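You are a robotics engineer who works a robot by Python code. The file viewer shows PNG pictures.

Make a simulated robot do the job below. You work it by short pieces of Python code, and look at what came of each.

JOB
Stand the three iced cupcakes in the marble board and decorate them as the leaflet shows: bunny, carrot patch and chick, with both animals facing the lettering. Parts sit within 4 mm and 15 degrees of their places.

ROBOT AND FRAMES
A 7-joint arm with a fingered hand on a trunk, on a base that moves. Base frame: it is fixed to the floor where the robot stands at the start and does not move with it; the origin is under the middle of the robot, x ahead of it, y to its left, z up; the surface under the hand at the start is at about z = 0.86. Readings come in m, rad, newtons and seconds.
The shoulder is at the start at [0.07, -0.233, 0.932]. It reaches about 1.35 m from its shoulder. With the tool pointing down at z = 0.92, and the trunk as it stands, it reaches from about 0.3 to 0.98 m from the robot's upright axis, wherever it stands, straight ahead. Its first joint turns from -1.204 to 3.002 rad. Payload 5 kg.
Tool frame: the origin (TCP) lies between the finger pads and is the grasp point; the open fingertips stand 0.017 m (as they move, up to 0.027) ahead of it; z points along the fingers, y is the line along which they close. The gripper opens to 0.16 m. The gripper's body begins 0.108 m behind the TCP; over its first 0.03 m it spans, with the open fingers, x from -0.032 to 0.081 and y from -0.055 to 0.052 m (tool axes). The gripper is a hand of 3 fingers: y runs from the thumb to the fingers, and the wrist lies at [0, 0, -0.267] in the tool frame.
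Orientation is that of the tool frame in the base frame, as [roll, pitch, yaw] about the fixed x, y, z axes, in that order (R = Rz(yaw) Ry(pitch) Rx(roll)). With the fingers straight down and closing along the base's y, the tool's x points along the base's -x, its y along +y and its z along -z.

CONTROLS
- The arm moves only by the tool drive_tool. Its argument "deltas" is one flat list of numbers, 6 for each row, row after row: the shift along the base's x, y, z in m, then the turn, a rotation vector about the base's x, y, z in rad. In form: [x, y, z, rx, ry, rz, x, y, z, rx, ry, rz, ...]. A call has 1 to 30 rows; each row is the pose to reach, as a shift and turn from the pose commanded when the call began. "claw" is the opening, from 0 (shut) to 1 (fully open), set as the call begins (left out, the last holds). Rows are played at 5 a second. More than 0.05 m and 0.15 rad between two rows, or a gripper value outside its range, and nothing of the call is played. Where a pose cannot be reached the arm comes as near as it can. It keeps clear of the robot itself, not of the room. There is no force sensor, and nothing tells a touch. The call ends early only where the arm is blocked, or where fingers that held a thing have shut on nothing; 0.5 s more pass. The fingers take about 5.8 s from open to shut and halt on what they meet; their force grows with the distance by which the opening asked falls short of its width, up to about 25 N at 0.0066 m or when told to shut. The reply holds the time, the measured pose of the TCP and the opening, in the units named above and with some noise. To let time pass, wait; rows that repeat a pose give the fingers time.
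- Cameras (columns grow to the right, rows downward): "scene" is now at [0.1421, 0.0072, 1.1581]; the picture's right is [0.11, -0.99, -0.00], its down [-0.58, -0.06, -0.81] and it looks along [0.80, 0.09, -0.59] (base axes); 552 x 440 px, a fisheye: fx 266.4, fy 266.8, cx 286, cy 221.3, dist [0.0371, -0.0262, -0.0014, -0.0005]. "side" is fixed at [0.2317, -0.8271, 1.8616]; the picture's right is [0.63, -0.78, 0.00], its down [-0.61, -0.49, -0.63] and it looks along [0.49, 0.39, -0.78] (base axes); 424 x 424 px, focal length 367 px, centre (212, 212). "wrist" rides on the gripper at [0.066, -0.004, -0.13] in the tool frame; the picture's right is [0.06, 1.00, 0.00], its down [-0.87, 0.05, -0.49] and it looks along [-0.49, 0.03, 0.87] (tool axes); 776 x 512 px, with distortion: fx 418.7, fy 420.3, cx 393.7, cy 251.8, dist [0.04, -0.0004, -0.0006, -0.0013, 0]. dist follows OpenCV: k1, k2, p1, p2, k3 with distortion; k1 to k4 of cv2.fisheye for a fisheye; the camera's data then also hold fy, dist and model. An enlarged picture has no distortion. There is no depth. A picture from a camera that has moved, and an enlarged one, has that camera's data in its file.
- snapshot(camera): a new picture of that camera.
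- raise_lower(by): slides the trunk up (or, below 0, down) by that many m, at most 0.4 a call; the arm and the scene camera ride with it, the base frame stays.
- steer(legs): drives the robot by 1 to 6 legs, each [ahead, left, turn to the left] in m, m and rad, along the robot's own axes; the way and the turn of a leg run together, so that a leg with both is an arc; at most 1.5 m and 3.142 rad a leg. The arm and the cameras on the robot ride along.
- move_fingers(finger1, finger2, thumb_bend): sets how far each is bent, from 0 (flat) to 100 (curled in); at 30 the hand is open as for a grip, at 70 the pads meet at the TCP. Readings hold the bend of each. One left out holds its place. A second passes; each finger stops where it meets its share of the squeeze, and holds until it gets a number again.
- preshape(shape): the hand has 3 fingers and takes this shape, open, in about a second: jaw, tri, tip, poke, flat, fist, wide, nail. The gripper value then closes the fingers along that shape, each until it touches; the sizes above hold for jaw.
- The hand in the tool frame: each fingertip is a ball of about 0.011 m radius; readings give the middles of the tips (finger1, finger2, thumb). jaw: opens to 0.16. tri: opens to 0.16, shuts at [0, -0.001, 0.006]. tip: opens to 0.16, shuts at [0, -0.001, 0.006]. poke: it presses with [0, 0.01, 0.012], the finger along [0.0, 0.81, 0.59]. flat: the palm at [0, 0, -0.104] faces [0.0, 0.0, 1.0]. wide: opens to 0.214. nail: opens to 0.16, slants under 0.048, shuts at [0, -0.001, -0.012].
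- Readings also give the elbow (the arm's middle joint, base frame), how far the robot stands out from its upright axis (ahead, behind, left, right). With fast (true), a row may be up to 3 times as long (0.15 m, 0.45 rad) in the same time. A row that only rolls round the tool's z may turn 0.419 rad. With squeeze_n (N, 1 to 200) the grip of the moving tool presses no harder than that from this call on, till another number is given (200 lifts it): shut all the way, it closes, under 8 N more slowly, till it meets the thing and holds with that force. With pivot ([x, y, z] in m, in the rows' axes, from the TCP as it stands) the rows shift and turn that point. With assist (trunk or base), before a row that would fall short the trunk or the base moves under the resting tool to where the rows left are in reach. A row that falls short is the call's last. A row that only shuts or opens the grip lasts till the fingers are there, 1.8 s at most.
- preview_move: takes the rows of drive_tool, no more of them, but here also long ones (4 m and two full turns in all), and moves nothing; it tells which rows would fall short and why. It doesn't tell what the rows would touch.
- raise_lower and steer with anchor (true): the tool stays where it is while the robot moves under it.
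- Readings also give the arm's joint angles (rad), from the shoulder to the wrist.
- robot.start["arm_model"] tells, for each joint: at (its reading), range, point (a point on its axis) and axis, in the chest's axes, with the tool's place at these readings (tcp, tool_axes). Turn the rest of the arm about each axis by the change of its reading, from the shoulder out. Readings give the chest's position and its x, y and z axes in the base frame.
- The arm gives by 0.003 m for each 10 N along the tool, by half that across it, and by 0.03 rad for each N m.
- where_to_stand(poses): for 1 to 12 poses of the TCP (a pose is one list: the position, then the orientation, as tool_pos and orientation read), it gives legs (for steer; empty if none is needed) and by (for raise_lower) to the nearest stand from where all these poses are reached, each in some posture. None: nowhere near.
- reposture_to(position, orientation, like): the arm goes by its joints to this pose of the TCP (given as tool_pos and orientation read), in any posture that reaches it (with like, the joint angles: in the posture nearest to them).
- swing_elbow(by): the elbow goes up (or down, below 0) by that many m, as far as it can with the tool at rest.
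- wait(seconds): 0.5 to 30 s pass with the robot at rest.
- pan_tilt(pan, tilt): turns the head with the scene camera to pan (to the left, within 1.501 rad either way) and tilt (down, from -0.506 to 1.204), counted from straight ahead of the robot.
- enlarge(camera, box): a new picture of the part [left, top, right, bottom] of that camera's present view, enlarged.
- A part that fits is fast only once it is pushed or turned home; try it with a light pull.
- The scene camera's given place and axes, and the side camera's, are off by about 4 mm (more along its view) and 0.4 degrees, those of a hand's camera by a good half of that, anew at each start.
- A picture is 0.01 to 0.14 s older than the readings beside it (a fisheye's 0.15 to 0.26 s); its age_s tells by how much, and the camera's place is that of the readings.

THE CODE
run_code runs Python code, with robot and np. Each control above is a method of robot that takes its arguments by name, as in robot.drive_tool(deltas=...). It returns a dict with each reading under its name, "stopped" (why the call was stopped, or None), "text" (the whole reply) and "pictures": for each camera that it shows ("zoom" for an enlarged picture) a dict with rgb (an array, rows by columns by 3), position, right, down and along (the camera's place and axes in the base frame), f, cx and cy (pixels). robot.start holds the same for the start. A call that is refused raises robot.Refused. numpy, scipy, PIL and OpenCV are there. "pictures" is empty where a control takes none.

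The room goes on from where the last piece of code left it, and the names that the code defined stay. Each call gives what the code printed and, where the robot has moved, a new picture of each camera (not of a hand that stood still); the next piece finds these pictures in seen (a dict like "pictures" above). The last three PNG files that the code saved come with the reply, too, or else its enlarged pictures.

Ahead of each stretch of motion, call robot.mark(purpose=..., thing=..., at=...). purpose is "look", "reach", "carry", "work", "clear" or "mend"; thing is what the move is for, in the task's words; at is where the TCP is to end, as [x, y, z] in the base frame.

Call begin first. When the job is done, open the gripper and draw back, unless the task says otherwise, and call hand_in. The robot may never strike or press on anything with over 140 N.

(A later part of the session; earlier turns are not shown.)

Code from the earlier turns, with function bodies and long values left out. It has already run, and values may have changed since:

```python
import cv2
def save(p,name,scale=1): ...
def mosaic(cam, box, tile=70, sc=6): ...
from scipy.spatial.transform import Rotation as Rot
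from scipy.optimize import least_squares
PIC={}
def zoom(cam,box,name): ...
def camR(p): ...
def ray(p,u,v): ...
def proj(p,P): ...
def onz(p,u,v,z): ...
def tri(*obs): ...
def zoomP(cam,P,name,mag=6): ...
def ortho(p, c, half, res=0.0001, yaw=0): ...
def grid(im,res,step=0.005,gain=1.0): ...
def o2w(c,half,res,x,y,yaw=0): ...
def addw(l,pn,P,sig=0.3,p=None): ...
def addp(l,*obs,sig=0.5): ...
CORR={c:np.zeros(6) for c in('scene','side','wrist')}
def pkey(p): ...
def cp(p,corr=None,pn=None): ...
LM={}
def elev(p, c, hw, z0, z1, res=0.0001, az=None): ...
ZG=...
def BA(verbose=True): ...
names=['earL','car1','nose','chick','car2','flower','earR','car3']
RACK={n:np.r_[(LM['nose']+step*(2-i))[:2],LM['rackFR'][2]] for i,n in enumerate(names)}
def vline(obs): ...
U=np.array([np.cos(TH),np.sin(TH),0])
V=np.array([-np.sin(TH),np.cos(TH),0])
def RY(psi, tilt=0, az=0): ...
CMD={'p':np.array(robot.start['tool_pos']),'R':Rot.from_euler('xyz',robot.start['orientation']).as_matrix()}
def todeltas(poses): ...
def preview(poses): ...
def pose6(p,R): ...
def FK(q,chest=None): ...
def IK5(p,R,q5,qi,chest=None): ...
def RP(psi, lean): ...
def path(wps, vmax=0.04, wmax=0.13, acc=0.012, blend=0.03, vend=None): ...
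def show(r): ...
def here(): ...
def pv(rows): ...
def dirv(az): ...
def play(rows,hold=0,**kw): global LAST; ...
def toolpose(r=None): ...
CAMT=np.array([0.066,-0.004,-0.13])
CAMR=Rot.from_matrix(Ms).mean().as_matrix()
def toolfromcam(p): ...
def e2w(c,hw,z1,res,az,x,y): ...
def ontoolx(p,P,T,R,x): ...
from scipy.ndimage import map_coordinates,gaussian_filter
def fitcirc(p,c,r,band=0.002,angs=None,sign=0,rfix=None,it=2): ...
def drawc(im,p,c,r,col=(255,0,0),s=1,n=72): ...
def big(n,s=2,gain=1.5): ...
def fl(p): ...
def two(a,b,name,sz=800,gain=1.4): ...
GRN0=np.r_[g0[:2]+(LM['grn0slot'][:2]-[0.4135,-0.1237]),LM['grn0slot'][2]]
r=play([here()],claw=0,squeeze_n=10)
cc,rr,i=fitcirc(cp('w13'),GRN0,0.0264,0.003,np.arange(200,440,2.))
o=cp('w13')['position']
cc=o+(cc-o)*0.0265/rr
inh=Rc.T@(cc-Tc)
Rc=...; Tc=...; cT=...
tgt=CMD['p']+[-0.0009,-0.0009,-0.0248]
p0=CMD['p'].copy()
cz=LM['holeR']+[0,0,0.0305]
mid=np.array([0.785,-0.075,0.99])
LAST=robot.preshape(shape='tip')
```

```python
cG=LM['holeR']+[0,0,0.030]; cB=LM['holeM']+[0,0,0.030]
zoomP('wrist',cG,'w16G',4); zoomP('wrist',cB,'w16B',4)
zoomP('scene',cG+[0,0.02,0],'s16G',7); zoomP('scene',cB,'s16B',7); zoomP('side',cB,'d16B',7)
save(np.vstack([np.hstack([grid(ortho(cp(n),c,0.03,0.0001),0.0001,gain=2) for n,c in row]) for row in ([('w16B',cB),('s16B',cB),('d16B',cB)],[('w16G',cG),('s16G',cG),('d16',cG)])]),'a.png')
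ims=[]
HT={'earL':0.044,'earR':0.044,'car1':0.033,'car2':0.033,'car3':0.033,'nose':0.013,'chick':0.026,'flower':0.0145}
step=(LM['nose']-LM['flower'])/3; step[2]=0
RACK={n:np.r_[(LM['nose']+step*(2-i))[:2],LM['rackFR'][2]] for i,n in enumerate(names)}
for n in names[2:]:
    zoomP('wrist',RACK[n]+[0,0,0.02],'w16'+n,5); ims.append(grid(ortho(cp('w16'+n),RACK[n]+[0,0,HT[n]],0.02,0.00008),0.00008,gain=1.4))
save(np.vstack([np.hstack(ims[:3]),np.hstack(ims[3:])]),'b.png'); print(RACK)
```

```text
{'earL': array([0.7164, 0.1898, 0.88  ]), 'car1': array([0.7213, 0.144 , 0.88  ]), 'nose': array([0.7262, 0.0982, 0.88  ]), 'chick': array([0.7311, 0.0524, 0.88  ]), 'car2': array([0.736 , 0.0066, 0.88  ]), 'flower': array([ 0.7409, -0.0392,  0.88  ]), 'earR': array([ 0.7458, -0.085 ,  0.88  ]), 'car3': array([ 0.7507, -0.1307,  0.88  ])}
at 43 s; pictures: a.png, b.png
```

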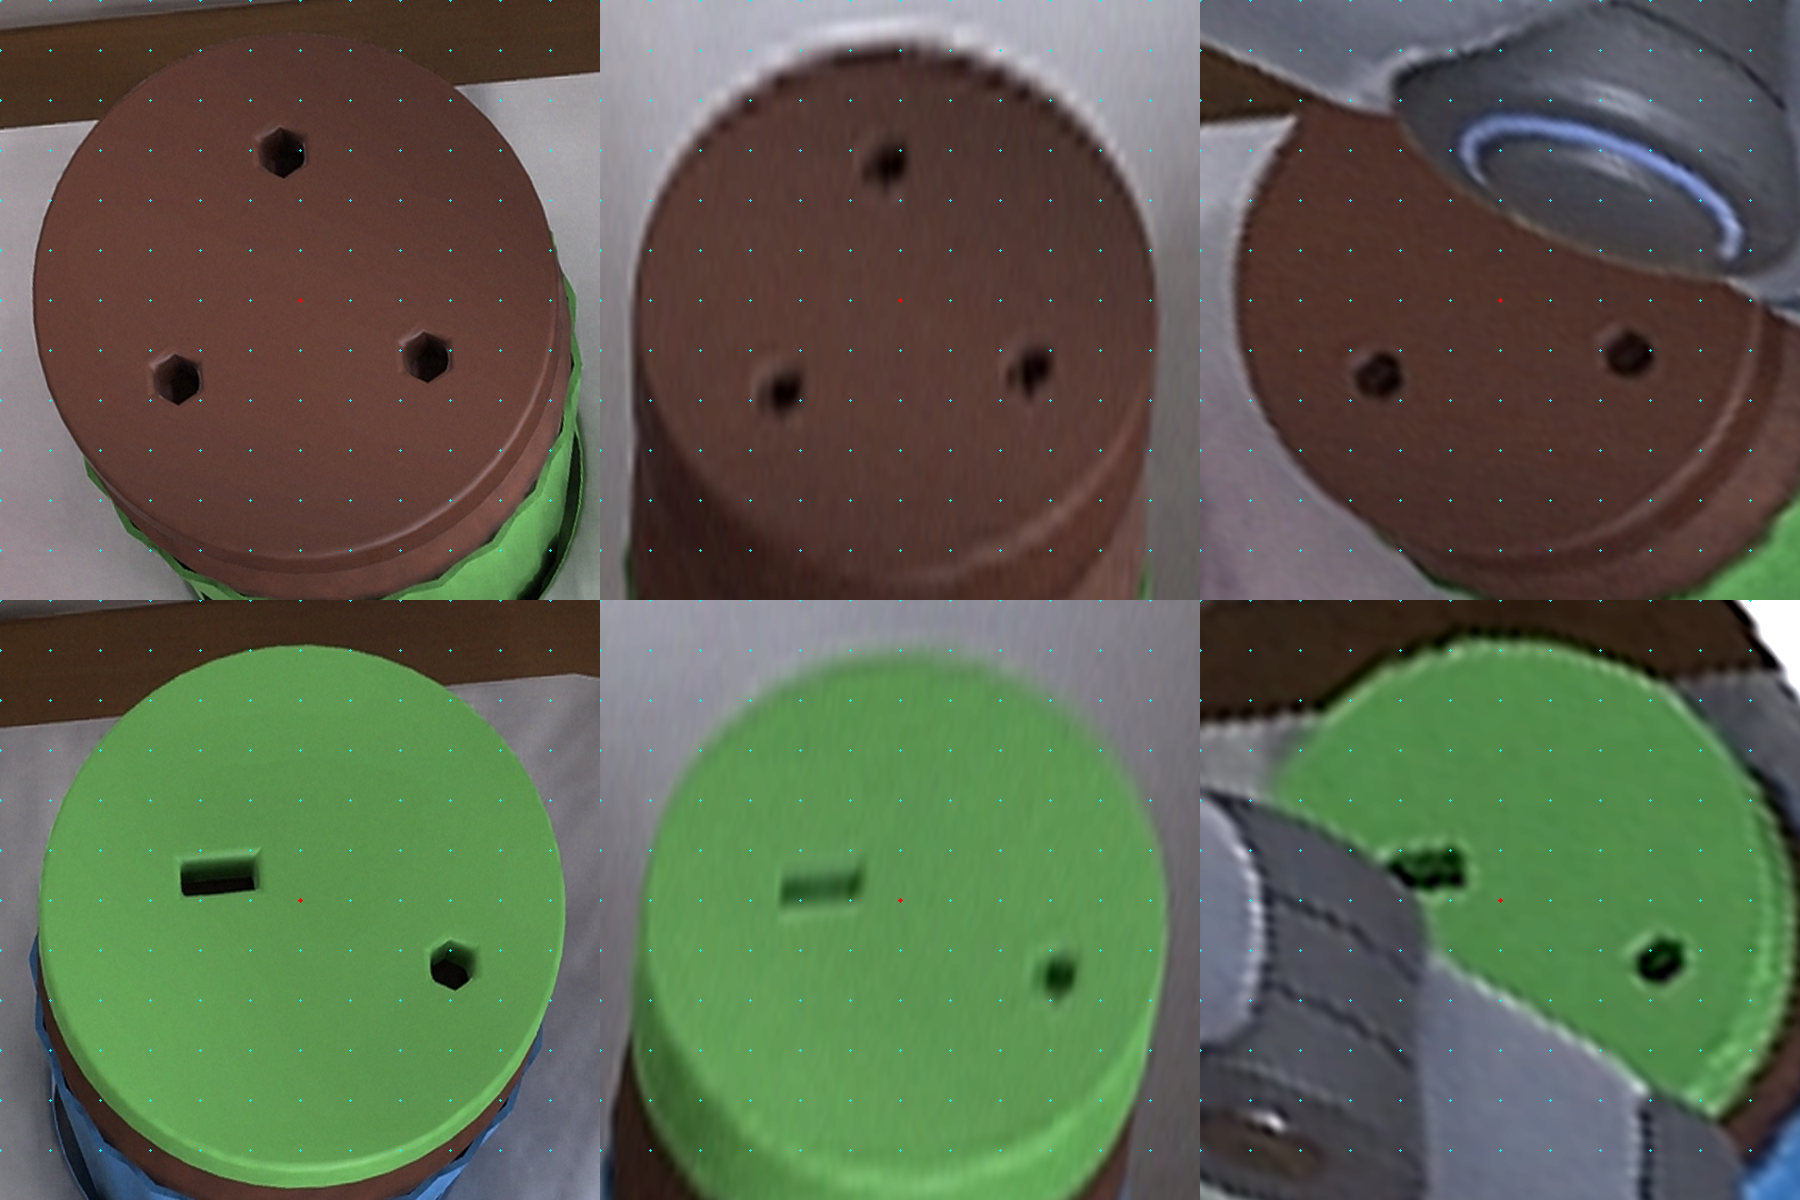

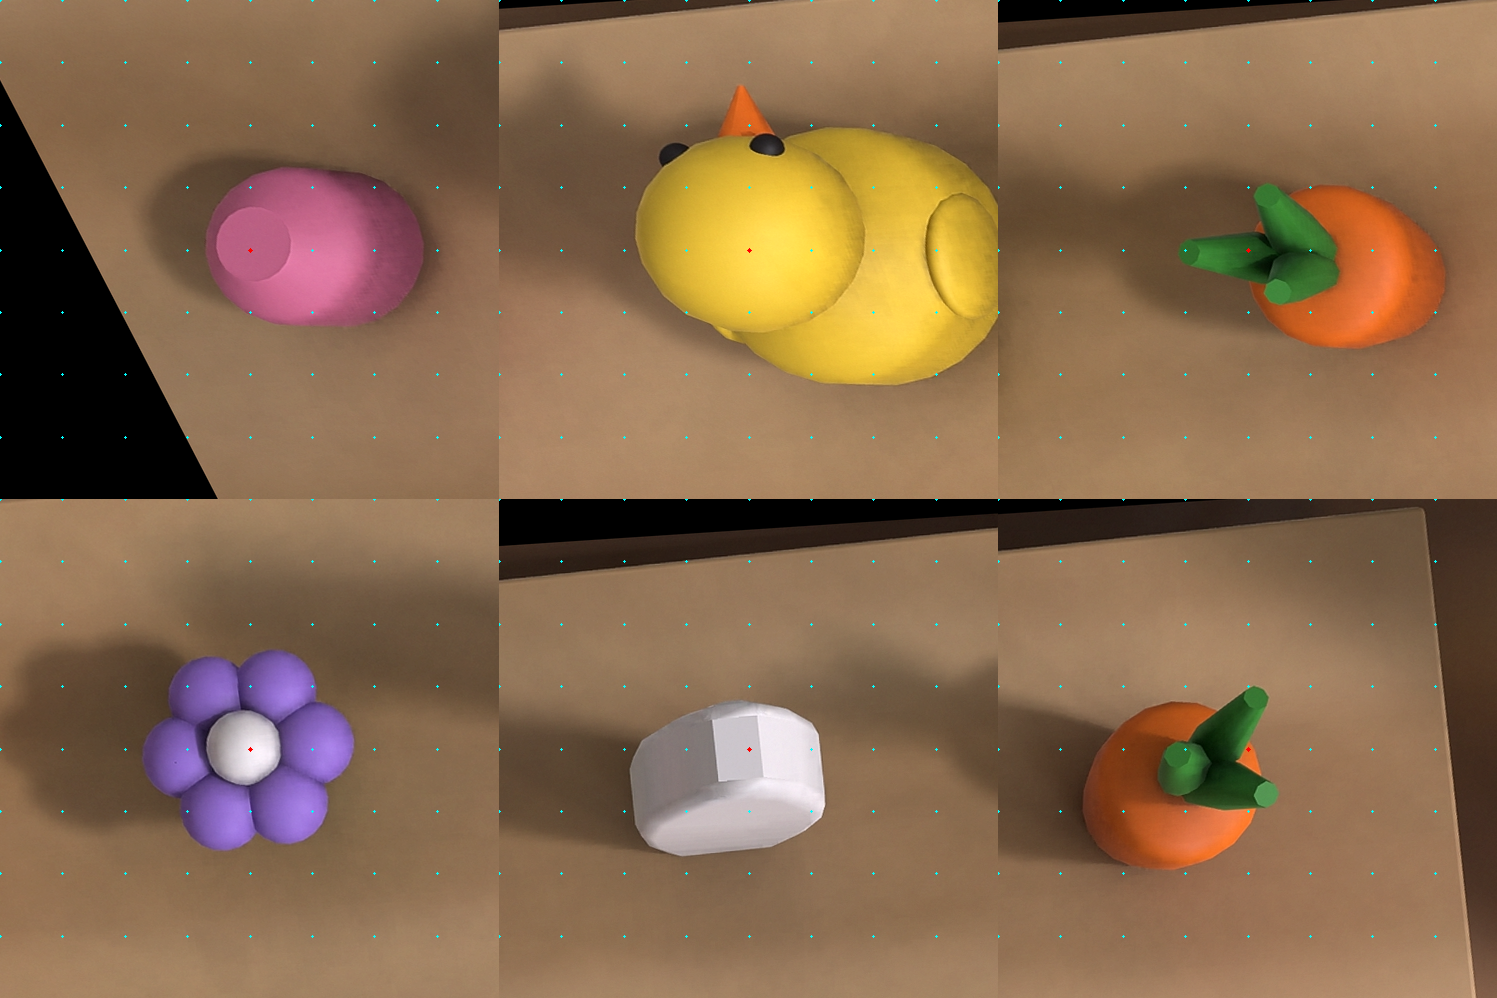

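```python
for n,ps in (('w16B',[(281,151),(426,357),(177,379)]),('s16B',[(284,162),(429,369),(181,390)]),('d16B',[None,(428,353),(178,375)])):
    for l,xy in zip(('brB','brR','brL'),ps):
        if xy: addw(l,n,o2w(cB,0.03,0.0001,*xy),0.12 if n[0]=='w' else 0.25,cp(n))
for n,ps in (('w16G',[(219,274),(453.5,363)]),('s16G',[(222,284),(456,373)]),('d16',[None,(458,359)])):
    for l,xy in zip(('grnSlot','grnS1'),ps):
        if xy: addw(l,n,o2w(cG,0.03,0.0001,*xy),0.12 if n[0]=='w' else 0.25,cp(n))
for n,l,xy in (('flower','flower',(244,747-499)),('earR','earRtip',(738-499,748-499)),('chick','chickhead',(750-499,233)),('nose','nosetop',(254,244))):
    addw(l,'w16'+n,o2w(RACK[n]+[0,0,HT[n]],0.02,0.00008,*xy),0.15,cp('w16'+n))
ZG.append(['brB','brR','brL','grnSlot','grnS1','bunN'])
BA(['br','grnS','bunE','bunN','ear','flower','nose','chick','hole','rack'])
E=LM['earRtip'].copy()
OFF=np.array([-0.0004,0.0015,0.0012])
hov=E+[0,0,0.03]-OFF
robot.mark(purpose='reach',thing='bunny ear',at=fl(E-[0,0,0.015]))
play(path([(hov,-84)],vmax=0.02,wmax=0.075,acc=0.006),claw=0.024/0.16)
zoomP('scene',CMD['p']+[0,0,0.03],'s17',4.5); zoomP('side',CMD['p']+[0,0,0.03],'d17',5); two('s17','d17','a.png')
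```

```text
scene [ 1.1 -0.5 -0.7] [0.23 0.06 0.06] sd [1.3 1.6 1.4] [0.1  0.11 0.08]
side [ 0.7  2.2 -3.2] [0.17 0.08 0.26] sd [2.  2.1 2.7] [0.09 0.09 0.08]
wrist [ 0.7 -0.8 -2.2] [ 0.08  0.1  -0.01] sd [0.7 1.  1.6] [0.11 0.11 0.09]
cost 51.376144133737405 n 118 pose noise rms [0.2708 0.4841 0.3022 0.2358 0.1494 0.2232]
brB [ 0.8671 -0.0167  0.9098] sd [0.8 0.7 1.9] res [0. 0.]
brL [ 0.8443 -0.0062  0.9098] sd [0.7 0.7 1.9] res [0.  0.1 0.1]
brR [ 0.8465 -0.0312  0.9097] sd [0.7 0.7 1.9] res [0. 0. 0.]
brnH1 [ 0.8671 -0.0182  0.9334] sd [0.8 0.7 1.9] res [0.1 0.2 0.2]
brnH2 [ 0.8469 -0.0328  0.9335] sd [0.7 0.7 1.9] res [0.1 0.1 0.2]
brown0h1 [0.6999 0.325  0.8979] sd [0.6 0.7 1.8] res [0.  0.1 0.  0. ]
brown0h2 [0.6903 0.3017 0.8979] sd [0.6 0.7 1.8] res [0.1 0.  0.  0. ]
brown0h3 [0.6749 0.3217 0.8979] sd [0.6 0.7 1.8] res [0.1 0.  0.  0. ]
bunE1 [0.8448 0.0766 0.9099] sd [0.8 0.8 1.9] res [0. 0.]
bunE2 [0.8464 0.0576 0.9099] sd [0.8 0.8 1.9] res [0. 0.]
bunN [0.8359 0.0662 0.9098] sd [0.8 0.7 1.9] res [0.1 0.1]
chickhead [0.7323 0.0526 0.9053] sd [0.6 0.6 1.9] res [0.1 0.2 0.4 0. ]
earLtip [0.7169 0.19   0.9236] sd [0.7 0.7 1.8] res [0.2 0.1 0.2]
earRtip [ 0.7458 -0.0849  0.9235] sd [0.6 0.6 1.8] res [0.1 0.3 0.2 0.1 0. ]
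flower [ 0.7409 -0.0392  0.8941] sd [0.6 0.6 1.9] res [0.2 0.4 0.2 0.1 0. ]
grnS1 [ 0.8537 -0.1187  0.9098] sd [0.7 0.7 1.9] res [0.  0.  0.1 0.  0.  0.1]
grnSlot [ 0.8626 -0.0952  0.9098] sd [0.8 0.7 1.9] res [0. 0.]
holeL [0.8441 0.0665 0.8795] sd [0.7 0.6 1.9] res [0.  0.1 0.3 0.1 0.2]
holeM [ 0.8519 -0.0183  0.8794] sd [0.7 0.7 1.9] res [0.2 0.1 0.3 0.1 0.1 0.  0.1 0.5]
holeR [ 0.8599 -0.1027  0.8795] sd [0.7 0.7 1.9] res [0.2 0.  0.1 0.1 0.1 0.2]
nose [0.7261 0.0982 0.8863] sd [0.7 0.7 1.9] res [0.2 0.3 0.3]
rackBR [ 0.7778 -0.1562  0.88  ] sd [0.8 0.8 1.9] res [0.5 0.7 1.2]
rackFL [0.6893 0.2158 0.8799] sd [0.7 0.7 1.9] res [0.4 0.1 0.4]
rackFR [ 0.7288 -0.1614  0.8799] sd [0.9 0.8 1.9] res [0.1 0.1]
t 47.7 stopped None pos [0.7459, -0.0856, 0.9522] err mm [-0.3  0.8 -0.1] rot deg [ 0.3  -0.12  0.31] w 0.0239
  tips [[0.0145, 0.0213, 0.0061], [-0.0151, 0.0222, 0.0056], [0.0005, -0.0239, 0.005]] bend [64.0, 64.0, 64.0] q [2.48, 0.34, -2.166, 1.669, -1.272, 0.812, 2.655] elbow [0.4178, -0.3922, 1.3444] chest [0.0044, -0.0021, 0.9311]
  !! joints allow a turn about the tool's z of [0.349, -5.76]
at 48 s; pictures: scene, wrist, side, a.png
```

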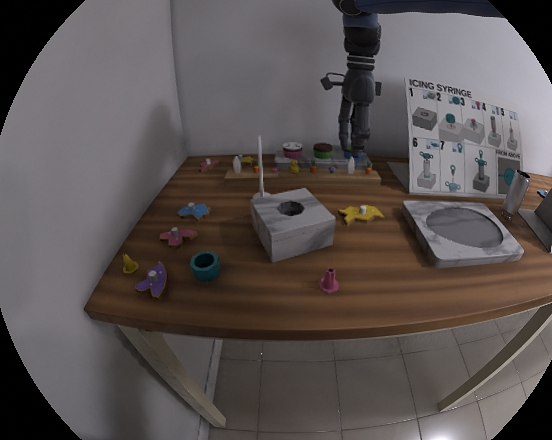

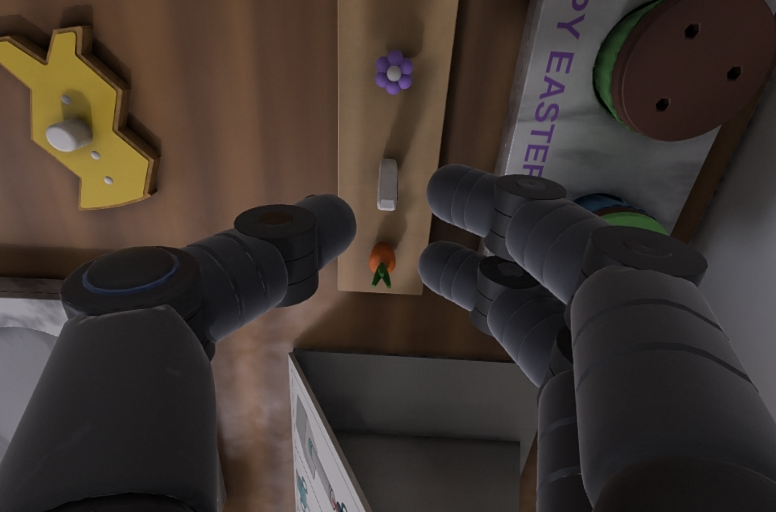

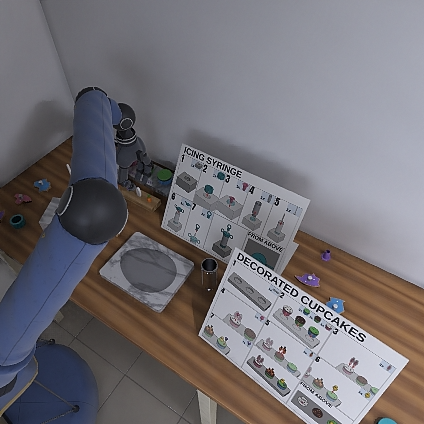

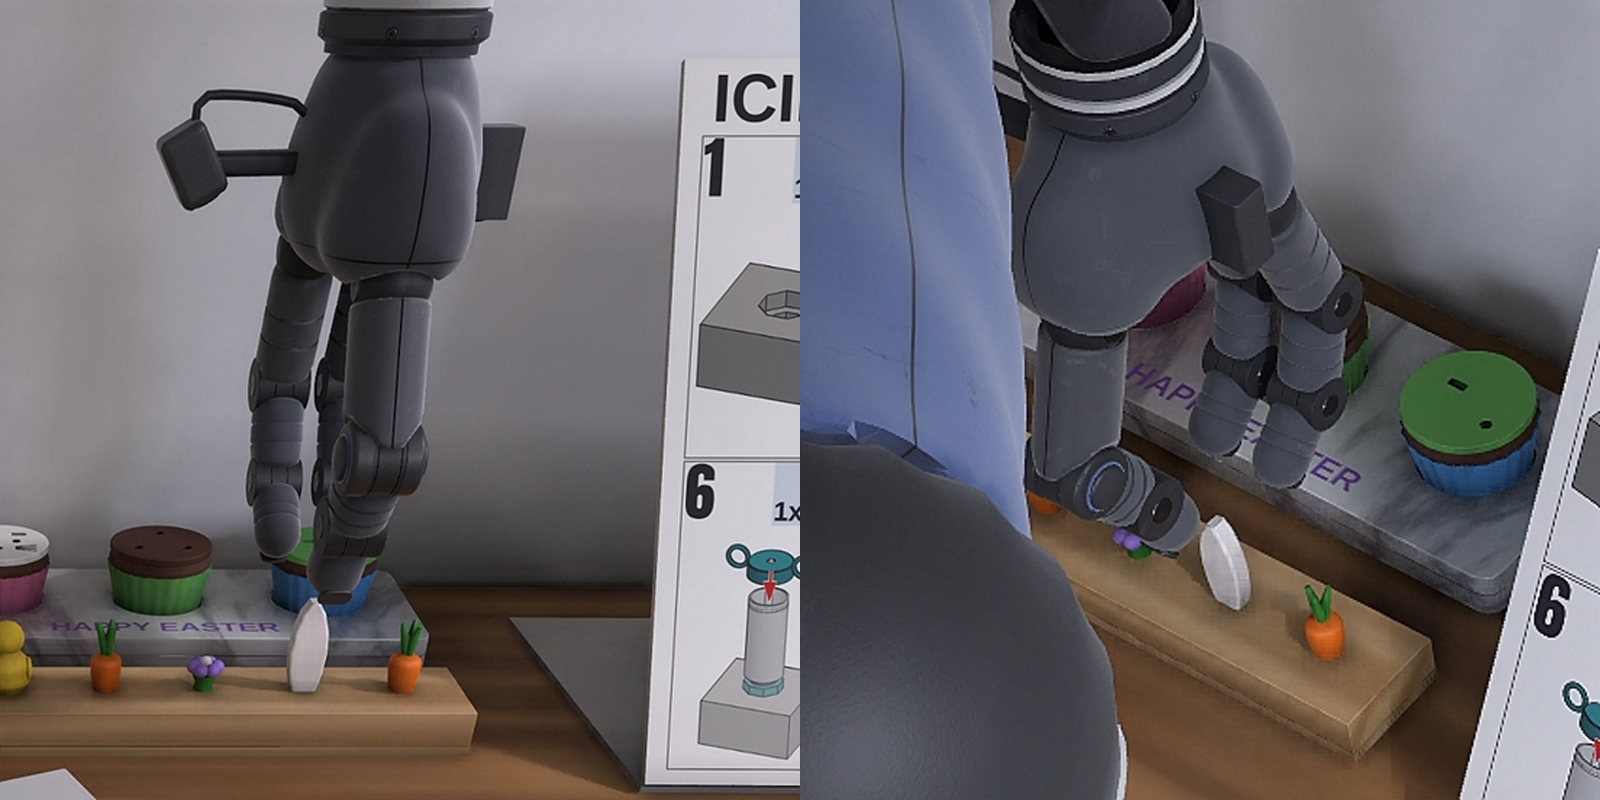

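```python
zoom('wrist',[40,150,400,390],'w17th'); zoom('wrist',[390,130,750,370],'w17f')
save(big('w17th',2,2),'a.png'); save(big('w17f',2,2),'b.png')
zoomP('scene',CMD['p']+[0,0,0.025],'s17b',8); zoomP('side',CMD['p']+[0,0,0.03],'d17b',7); two('s17b','d17b','c.png',900,2)
def vedge(p,A,B,n=40,hw=6):
    g=gaussian_filter(p['rgb'].astype(float).mean(2),1.0); out=[]
    for t in np.linspace(0,1,n):
        u,v=np.array(A)*(1-t)+np.array(B)*t; us=np.linspace(u-hw,u+hw,121)
        I=map_coordinates(g,[np.full(121,v-.5),us-.5],order=3); out.append((us[np.abs(np.gradient(I)).argmax()],v))
    return out
ob=[(cp('d0corner'),u,v) for u,v in vedge(PIC['d0corner'],(313/2.5,4),(380/2.5,210/2.5))+vedge(PIC['d0corner'],(520/2.5,615/2.5),(615/2.5,897/2.5))]
ob+=[(cp('s0brown'),u,v) for u,v in vedge(PIC['s0brown'],(471/2,4),(560/2,380/2))]+[(cp('s0left'),u,v) for u,v in vedge(PIC['s0left'],(617/2,4),(730/2,480/2))]
wc,res=vline(ob); print(wc,res.std()); WC=np.r_[wc,0]
zt=0.8589
e1=onz(cp('w0wall'),0,308/1.5,zt);e2=onz(cp('w0wall'),1140/1.5,270/1.5,zt); e3=onz(cp('s0brown'),580/2,408/2,zt)
print('edge',[(e-LM['holeL'])@U for e in(e1,e2,e3)],'wall',(WC-LM['holeL'])@U,'left gap',(WC-e3)@V)
```

```text
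[0.8847 0.4141] 0.17835570661076253
edge [np.float64(0.06915894075357666), np.float64(0.06994546484939795), np.float64(0.06756122069953267)] wall 0.07670056096730424 left gap 0.007893022892761154
at 48 s; pictures: a.png, b.png, c.png
```

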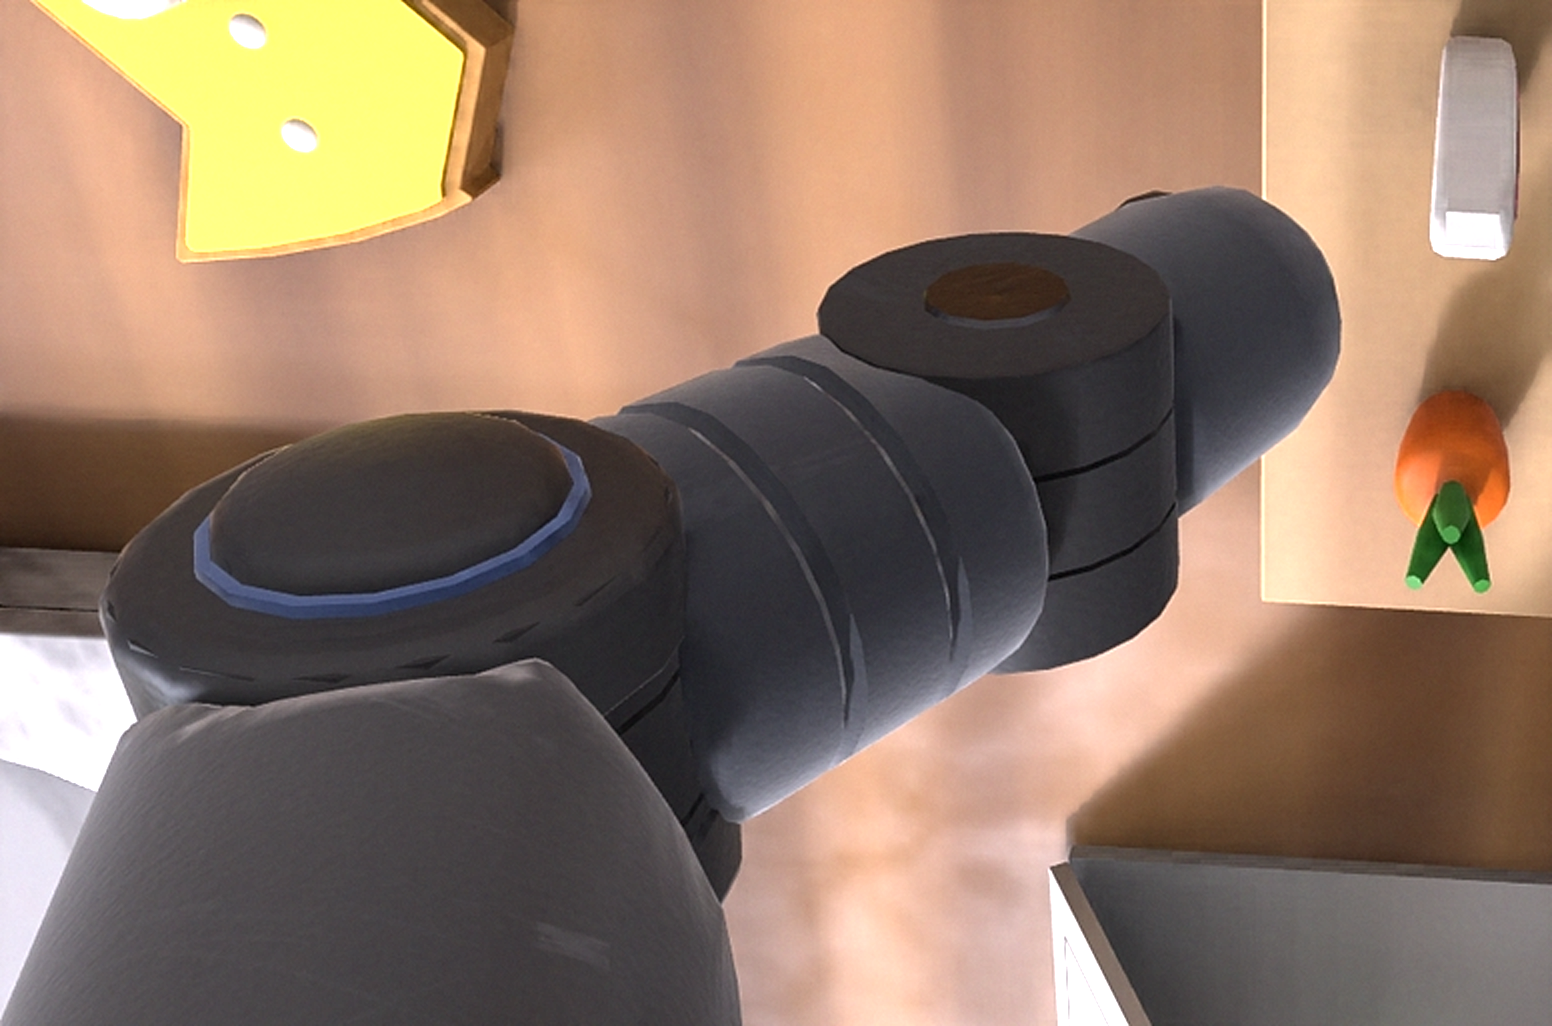

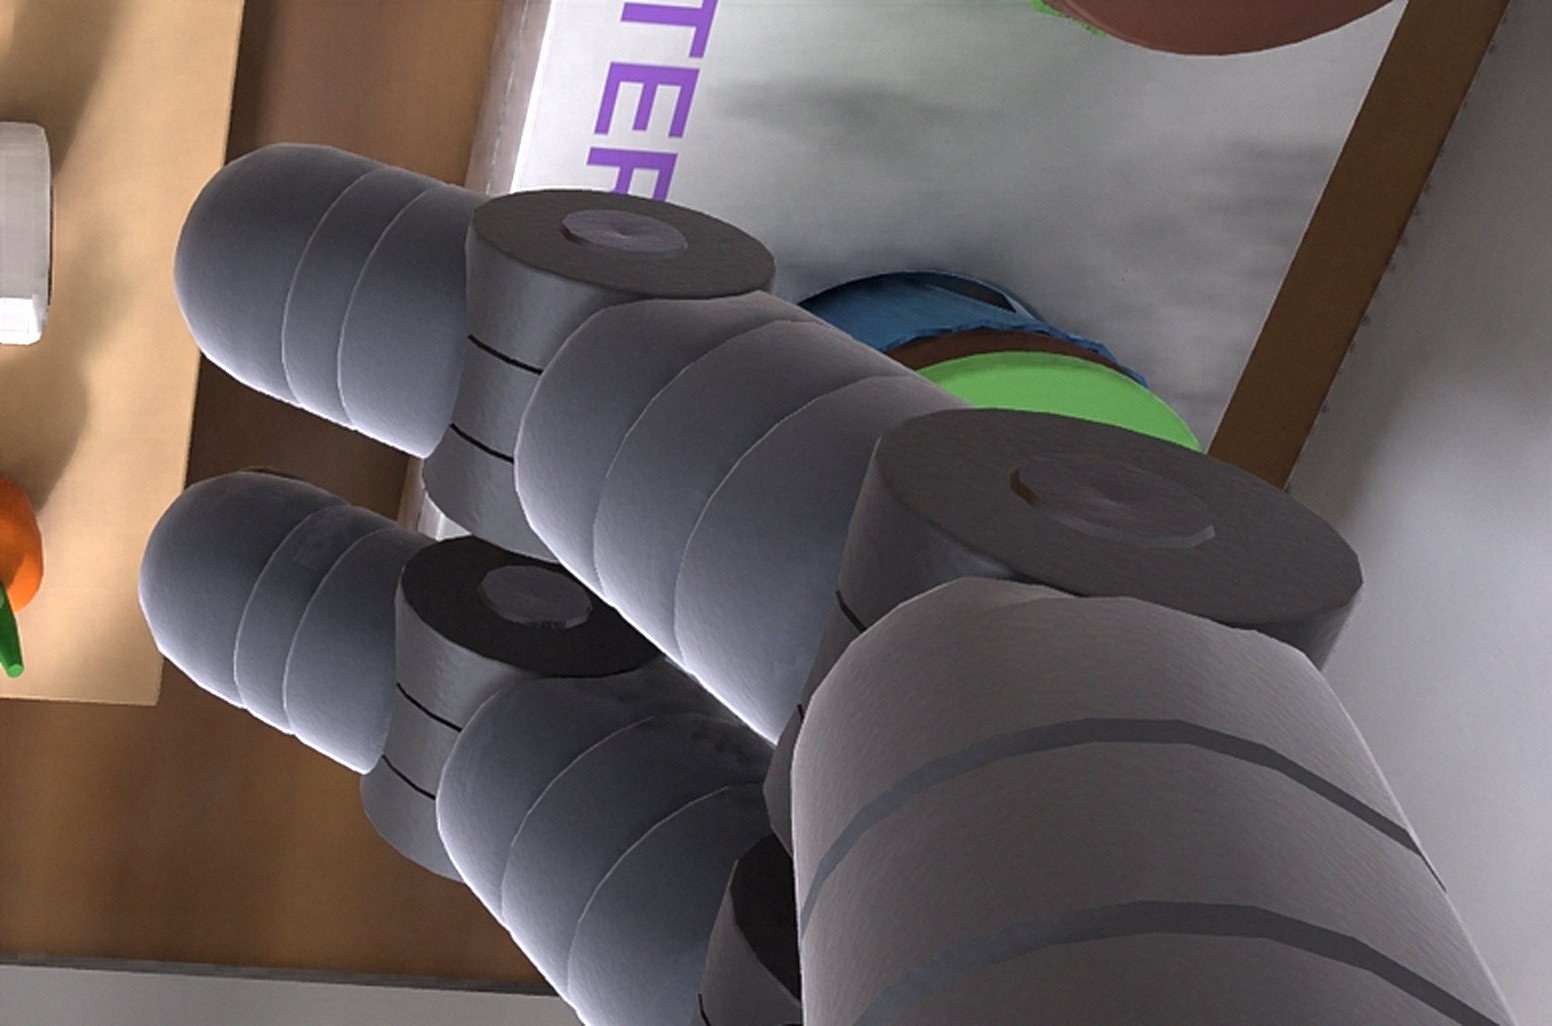

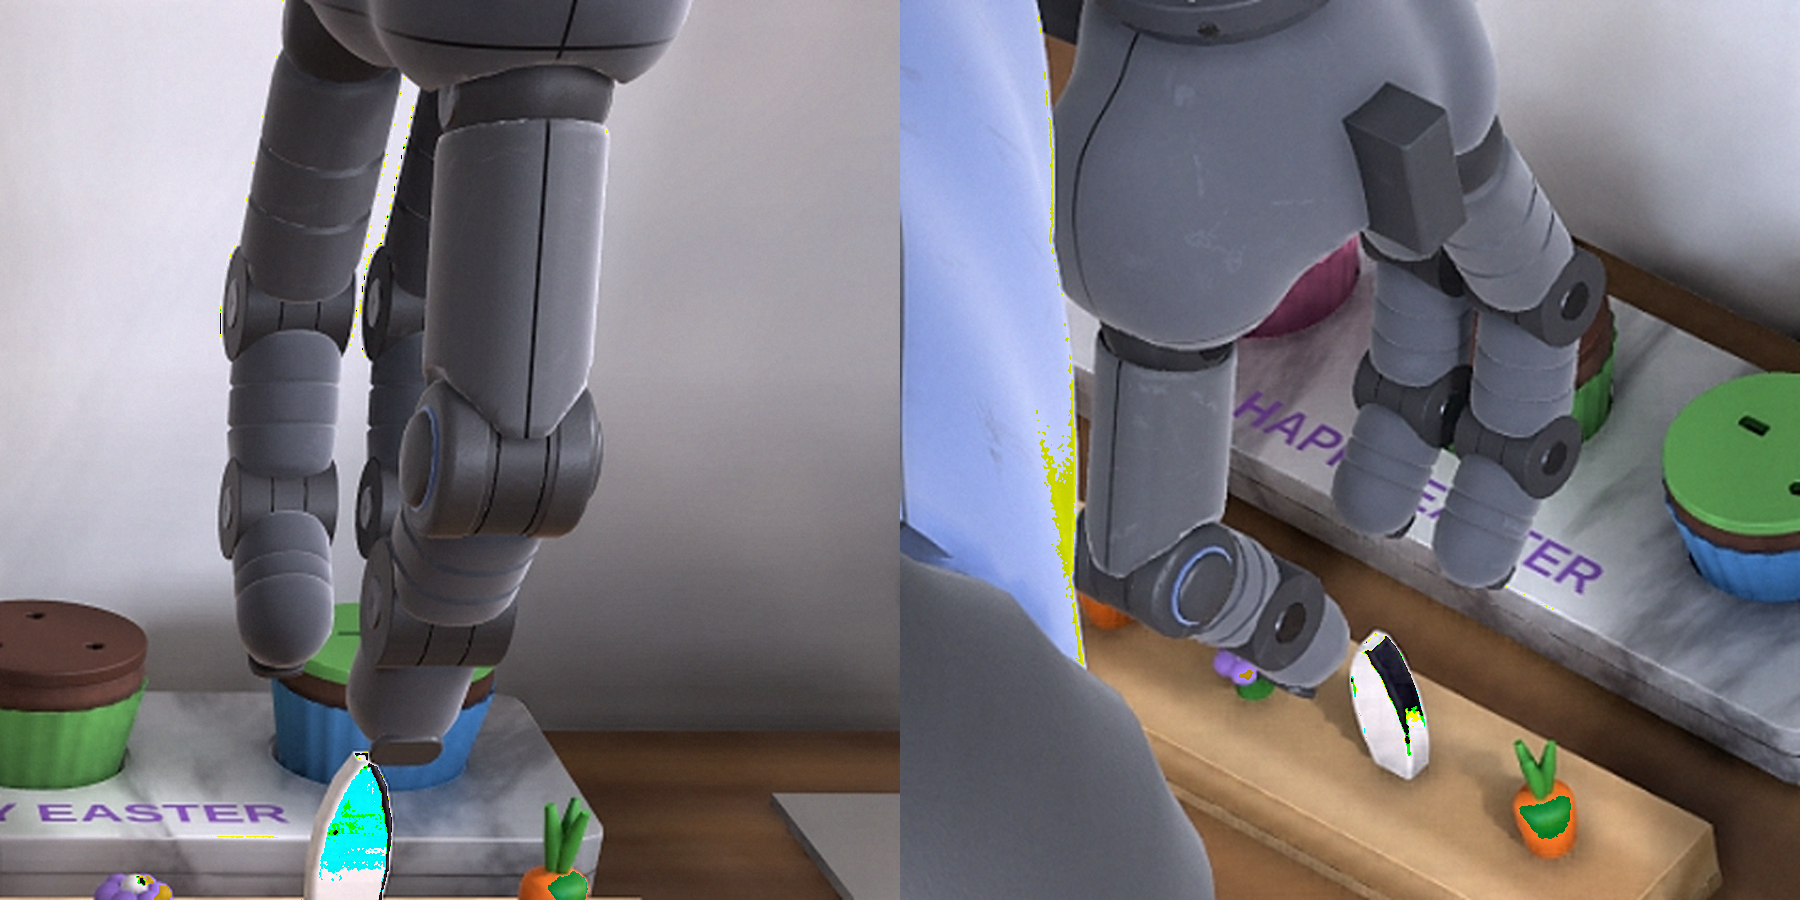

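```python
def two(a,b,name,sz=800,gain=1.4): save(np.clip(np.hstack([cv2.resize(PIC[n]['rgb'],(sz,sz),interpolation=cv2.INTER_CUBIC) for n in(a,b)]).astype(float)*gain,0,255).astype(np.uint8),name)
def tp(n):
    # a wrist picture with its (corrected) camera in the tool frame
    p=dict(PIC[n] if isinstance(n,str) else n); c=CORR['wrist']
    p['position']=CAMT+CAMR@c[:3]; p['right'],p['down'],p['along']=(CAMR@Rot.from_rotvec(c[3:]).as_matrix()).T; return p
def onx(p,u,v,x): o,d=ray(p,u,v); return o+d*(x-o[0])/d[0]
print('cam in tool',tp('w17f')['position'])
print('thPIP',onx(tp('w17th'),392/2,522/2,0.0168),'outer',onx(tp('w17th'),101/2,605/2,0.015))
print('thDIP',onx(tp('w17th'),997/2,291/2,0.0142),'outer',onx(tp('w17th'),818/2,318/2,0.0135))
print('f1PIP',onx(tp('w17f'),1115/2,493/2,0.0288),'outer',onx(tp('w17f'),1361/2,575/2,0.028))
print('f1DIP',onx(tp('w17f'),626/2,230/2,0.0278),'f2DIP',onx(tp('w17f'),537/2,592/2,-0.0022))
def fitball(p,c,r,angs,band=0.002):
    # direction and angular radius of a ball from its outline; angs in the picture (0 = right, 90 = down)
    g=gaussian_filter(p['rgb'].astype(float),(0.8,0.8,0)); o=p['position']; d=np.array(c)-o; D=np.linalg.norm(d); d/=D; th=np.arcsin(r/D)
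    for k in range(3):
        e1=p['right']-d*(d@p['right']);e1/=np.linalg.norm(e1);e2=np.cross(d,e1); a=np.radians(angs)
        tt=th+np.linspace(-band,band,81)/D
        dirs=np.cos(tt)[None,:,None]*d+np.sin(tt)[None,:,None]*(np.cos(a)[:,None,None]*e1+np.sin(a)[:,None,None]*e2)
        uv=proj(p,o+dirs.reshape(-1,3)*D).reshape(len(a),81,2)-.5
        I=np.stack([map_coordinates(g[...,ch],[uv[...,1],uv[...,0]],order=3,mode='nearest') for ch in range(3)],-1)
        E=dirs[np.arange(len(a)),np.linalg.norm(np.gradient(I,axis=1),axis=2).argmax(1)]
        def f(x):
            dd=d+x[0]*e1*1e-3/D+x[1]*e2*1e-3/D; dd=dd/np.linalg.norm(dd); return (np.arccos(E@dd)-th)*D*1e3-x[2]
        x=np.zeros(3)
        for fs in(1,.3,.1): x=least_squares(f,x,loss='cauchy',f_scale=fs).x
        inl=np.mean(np.abs(f(x))<0.15); d=d+x[0]*e1*1e-3/D+x[1]*e2*1e-3/D; d/=np.linalg.norm(d); th+=x[2]*1e-3/D; band=0.0008
    return o+d*D,D*np.sin(th),inl
b1=fitball(tp('w17f'),[0.015,0.0222,0.006],0.011,np.arange(115,285,3.)); b2=fitball(tp('w17f'),[-0.015,0.0222,0.006],0.011,np.arange(120,270,3.)); b3=fitball(tp('w17th'),[0,-0.0239,0.005],0.012,np.arange(-110,55,3.))
for b_,zz in((b1,.006),(b2,.006),(b3,.005)):
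    o=tp('w17f')['position']; s=(zz-o[2])/(b_[0][2]-o[2]); print(b_, 'at nominal z',o+(b_[0]-o)*s,b_[1]*s)
Tc,Rc=toolfromcam('w17f'); print(Tc-CMD['p'])
print('ear tip by wrist',onz(cp('w17th'),1473/2,229/2,E[2]),E)
for nm,ob in dict(f1PIP=[('w17f',1115/2,493/2),('s17b',231*552/900,304*552/900)],f1DIP=[('w17f',626/2,230/2),('s17b',227*552/900,508*552/900)],thDIP=[('w17th',997/2,291/2),('s17b',373*552/900,600*552/900)],f2DIP=[('w17f',537/2,592/2),('s17b',366*552/900,508*552/900)]).items():
    X,e=tri(*[(cp(a),u,v) for a,u,v in ob]); print(nm,Rc.T@(X-Tc),e)
```

```text
cam in tool [ 0.0679 -0.0034 -0.1315]
thPIP [ 0.0168 -0.0551 -0.0556] outer [ 0.015  -0.0661 -0.0612]
thDIP [ 0.0142 -0.0341 -0.0199] outer [ 0.0135 -0.0448 -0.0241]
f1PIP [ 0.0288  0.0527 -0.0534] outer [ 0.028   0.0618 -0.059 ]
f1DIP [ 0.0278  0.0394 -0.016 ] f2DIP [-0.0022  0.0399 -0.0139]
(array([0.0151, 0.0219, 0.0061]), np.float64(0.010243975396461867), np.float64(0.7543859649122807)) at nominal z [0.0152 0.0219 0.006 ] 0.010236363033669196
(array([-0.0149,  0.0218,  0.0062]), np.float64(0.010146461222145778), np.float64(0.82)) at nominal z [-0.0148  0.0217  0.006 ] 0.010134544305154362
(array([ 0.0002, -0.0238,  0.0051]), np.float64(0.011470523631495177), np.float64(0.8181818181818182)) at nominal z [ 0.0003 -0.0238  0.005 ] 0.011460475527627863
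[ 0.0006  0.0016 -0.0006]
ear tip by wrist [ 0.7453 -0.0844  0.9235] [ 0.7458 -0.0849  0.9235]
f1PIP [ 0.028   0.0547 -0.0504] [0.7, 0.7]
f1DIP [ 0.0266  0.0411 -0.0113] [0.4, 0.4]
thDIP [ 0.0123 -0.035  -0.0169] [0.3, 0.3]
f2DIP [-0.0033  0.0407 -0.0115] [0.3, 0.3]
at 48 s; pictures: none, as the robot has not moved
```

```python
OFF=np.array([0.0003,0.0015,0.0010])
ZR=0.8797
lean=2*U[:2]; Rg=RP(96,lean)
gp=np.r_[E[:2],ZR+0.020]
tgt=gp-Rg@np.array([0,0.001,0.0055])-OFF; print(tgt)
rows=path([(tgt+[0,0,0.040],96,lean)],wmax=0.145,acc=0.02)
if pv(rows):
    robot.mark(purpose='reach',thing='bunny ear',at=fl(tgt))
    play(rows)
    zoom('wrist',[230,40,560,300],'w18'); print(toolfromcam('w18')[0]-CMD['p'])
    save(big('w18',2,1.4),'a.png')
    save(np.hstack([grid(ortho(cp('w18'),c,0.012,0.00005),0.00005,0.001,gain=1.3) for c in (E,LM['flower'])]),'b.png')
```

```text
[ 0.7467 -0.0862  0.9042]
24 rows: every row is in reach
t 53.1 stopped None pos [0.7461, -0.0842, 0.946] err mm [-0.6  2.   1.8] rot deg [ 0.07 -0.13  0.06] w 0.0239
  tips [[0.0145, 0.0213, 0.0061], [-0.0151, 0.0222, 0.0056], [0.0005, -0.0239, 0.005]] bend [64.0, 64.0, 64.0] q [2.522, 0.291, -2.272, 1.667, -1.168, 0.885, -0.461] elbow [0.4094, -0.3698, 1.3619] chest [0.0044, -0.002, 0.9313]
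  !! joints allow a turn about the tool's z of [3.491, -2.618]
[0.0002 0.0025 0.0006]
at 53 s; pictures: scene, wrist, side, a.png, b.png
```

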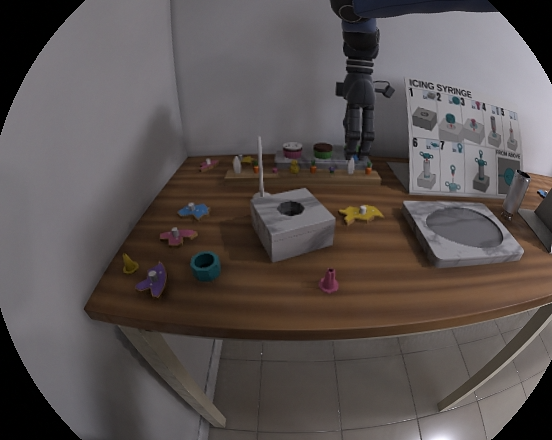

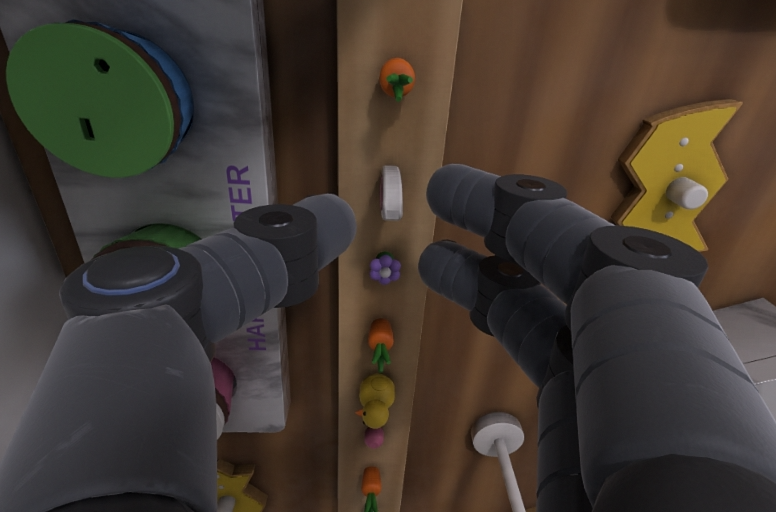

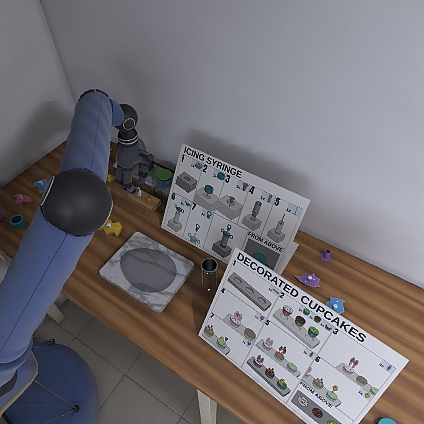

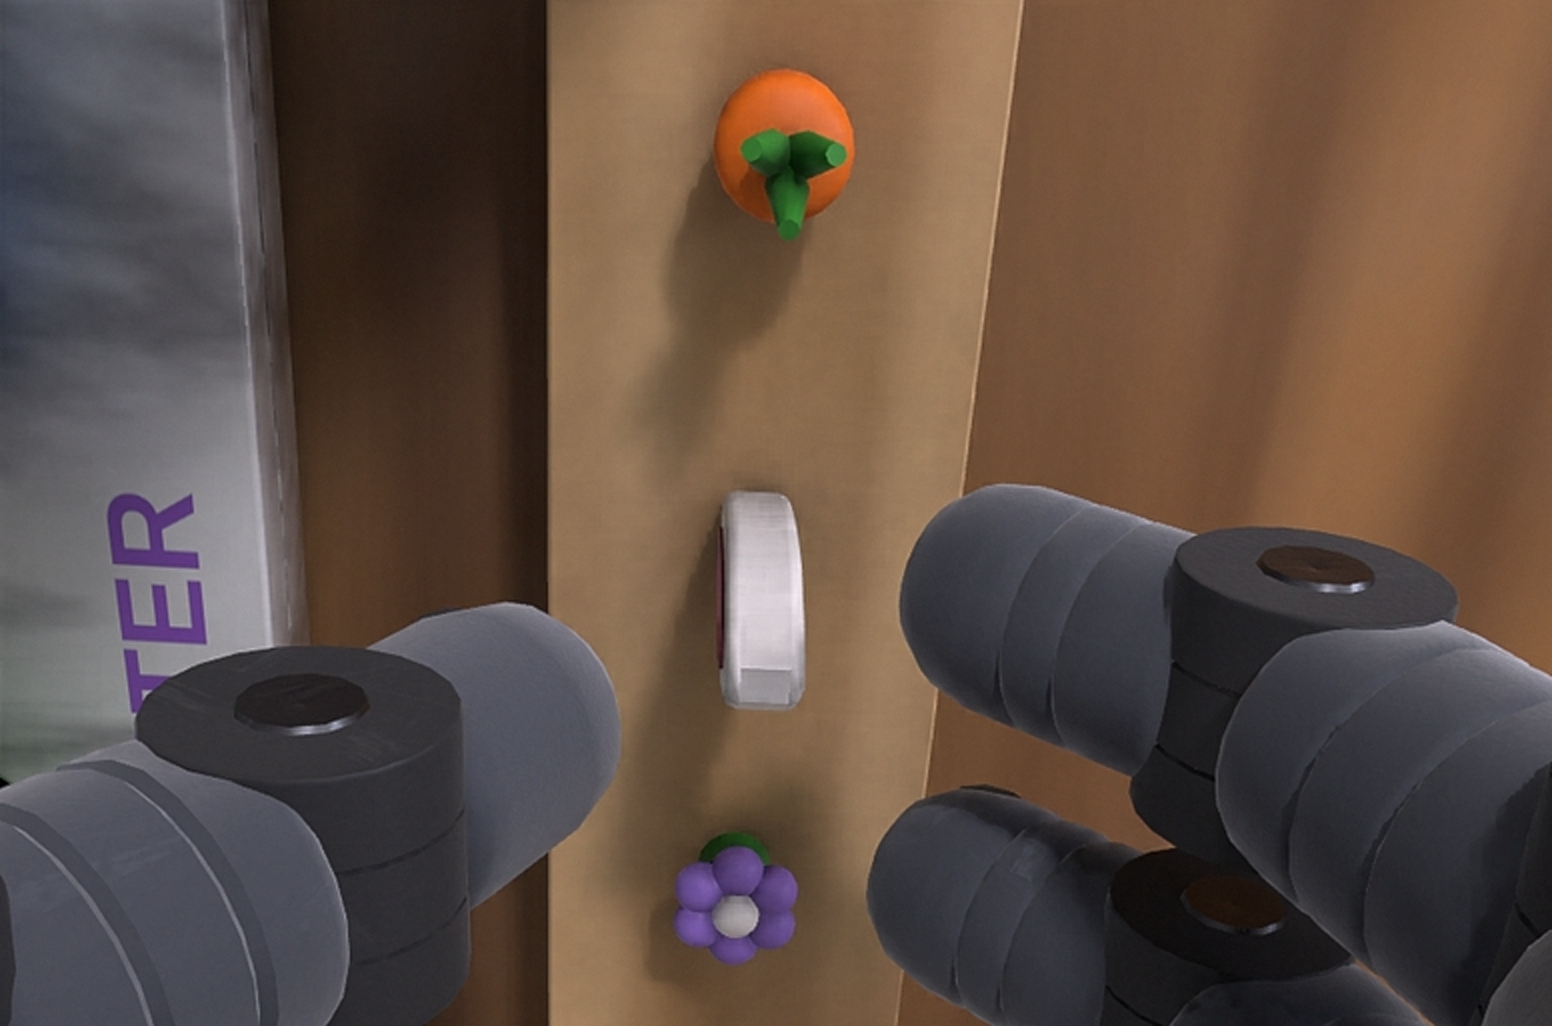

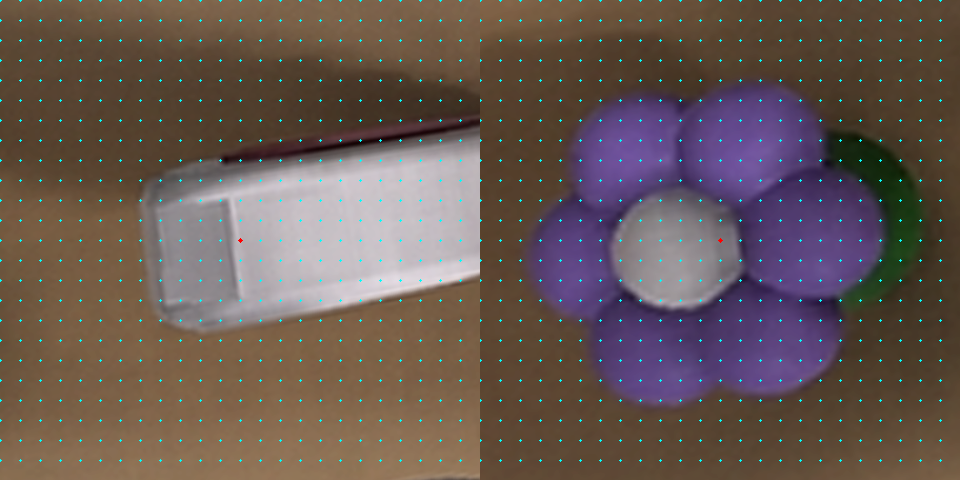

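```python
addp('earRtip',('w18',767/2,686/2),('w17th',1473/2,229/2),sig=0.12); addp('flower',('w18',736/2,916/2),sig=0.15)
zoomP('wrist',cG,'w18G',3)
tgt=tgt+[-0.0005,0.001,0.0004]
play(path([(tgt,)],vmax=0.015,acc=0.005))
zoom('wrist',[300,150,490,290],'w19'); print(toolfromcam('w19')[0]-CMD['p'])
zoom('wrist',[230,40,560,330],'w19b')
save(big('w19',2,1.4),'a.png')
save(np.hstack([grid(ortho(cp(n),c,0.012,0.00005),0.00005,0.001,gain=1.3) for n,c in (('w19',E),('w19b',LM['flower']),('w18G',LM['grnS1']),('w18G',LM['grnSlot']))]),'b.png',0.9)
zoomP('scene',gp,'s19',9); zoomP('side',gp,'d19',8); two('s19','d19','c.png',800,1.6)
```

```text
t 54.6 stopped None pos [0.7455, -0.0843, 0.9045] err mm [-0.7  0.9 -0.1] rot deg [0.11 0.05 0.  ] w 0.0239
  tips [[0.0145, 0.0213, 0.0061], [-0.0151, 0.0222, 0.0056], [0.0005, -0.0239, 0.005]] bend [64.0, 64.0, 64.0] q [2.475, 0.314, -2.253, 1.71, -1.141, 0.819, -0.412] elbow [0.4256, -0.3779, 1.3431] chest [0.0045, -0.0021, 0.9313]
  !! joints allow a turn about the tool's z of [3.491, -2.793]
[-0.0003  0.0014  0.0004]
at 55 s; pictures: scene, wrist, side, a.png, b.png, c.png
```

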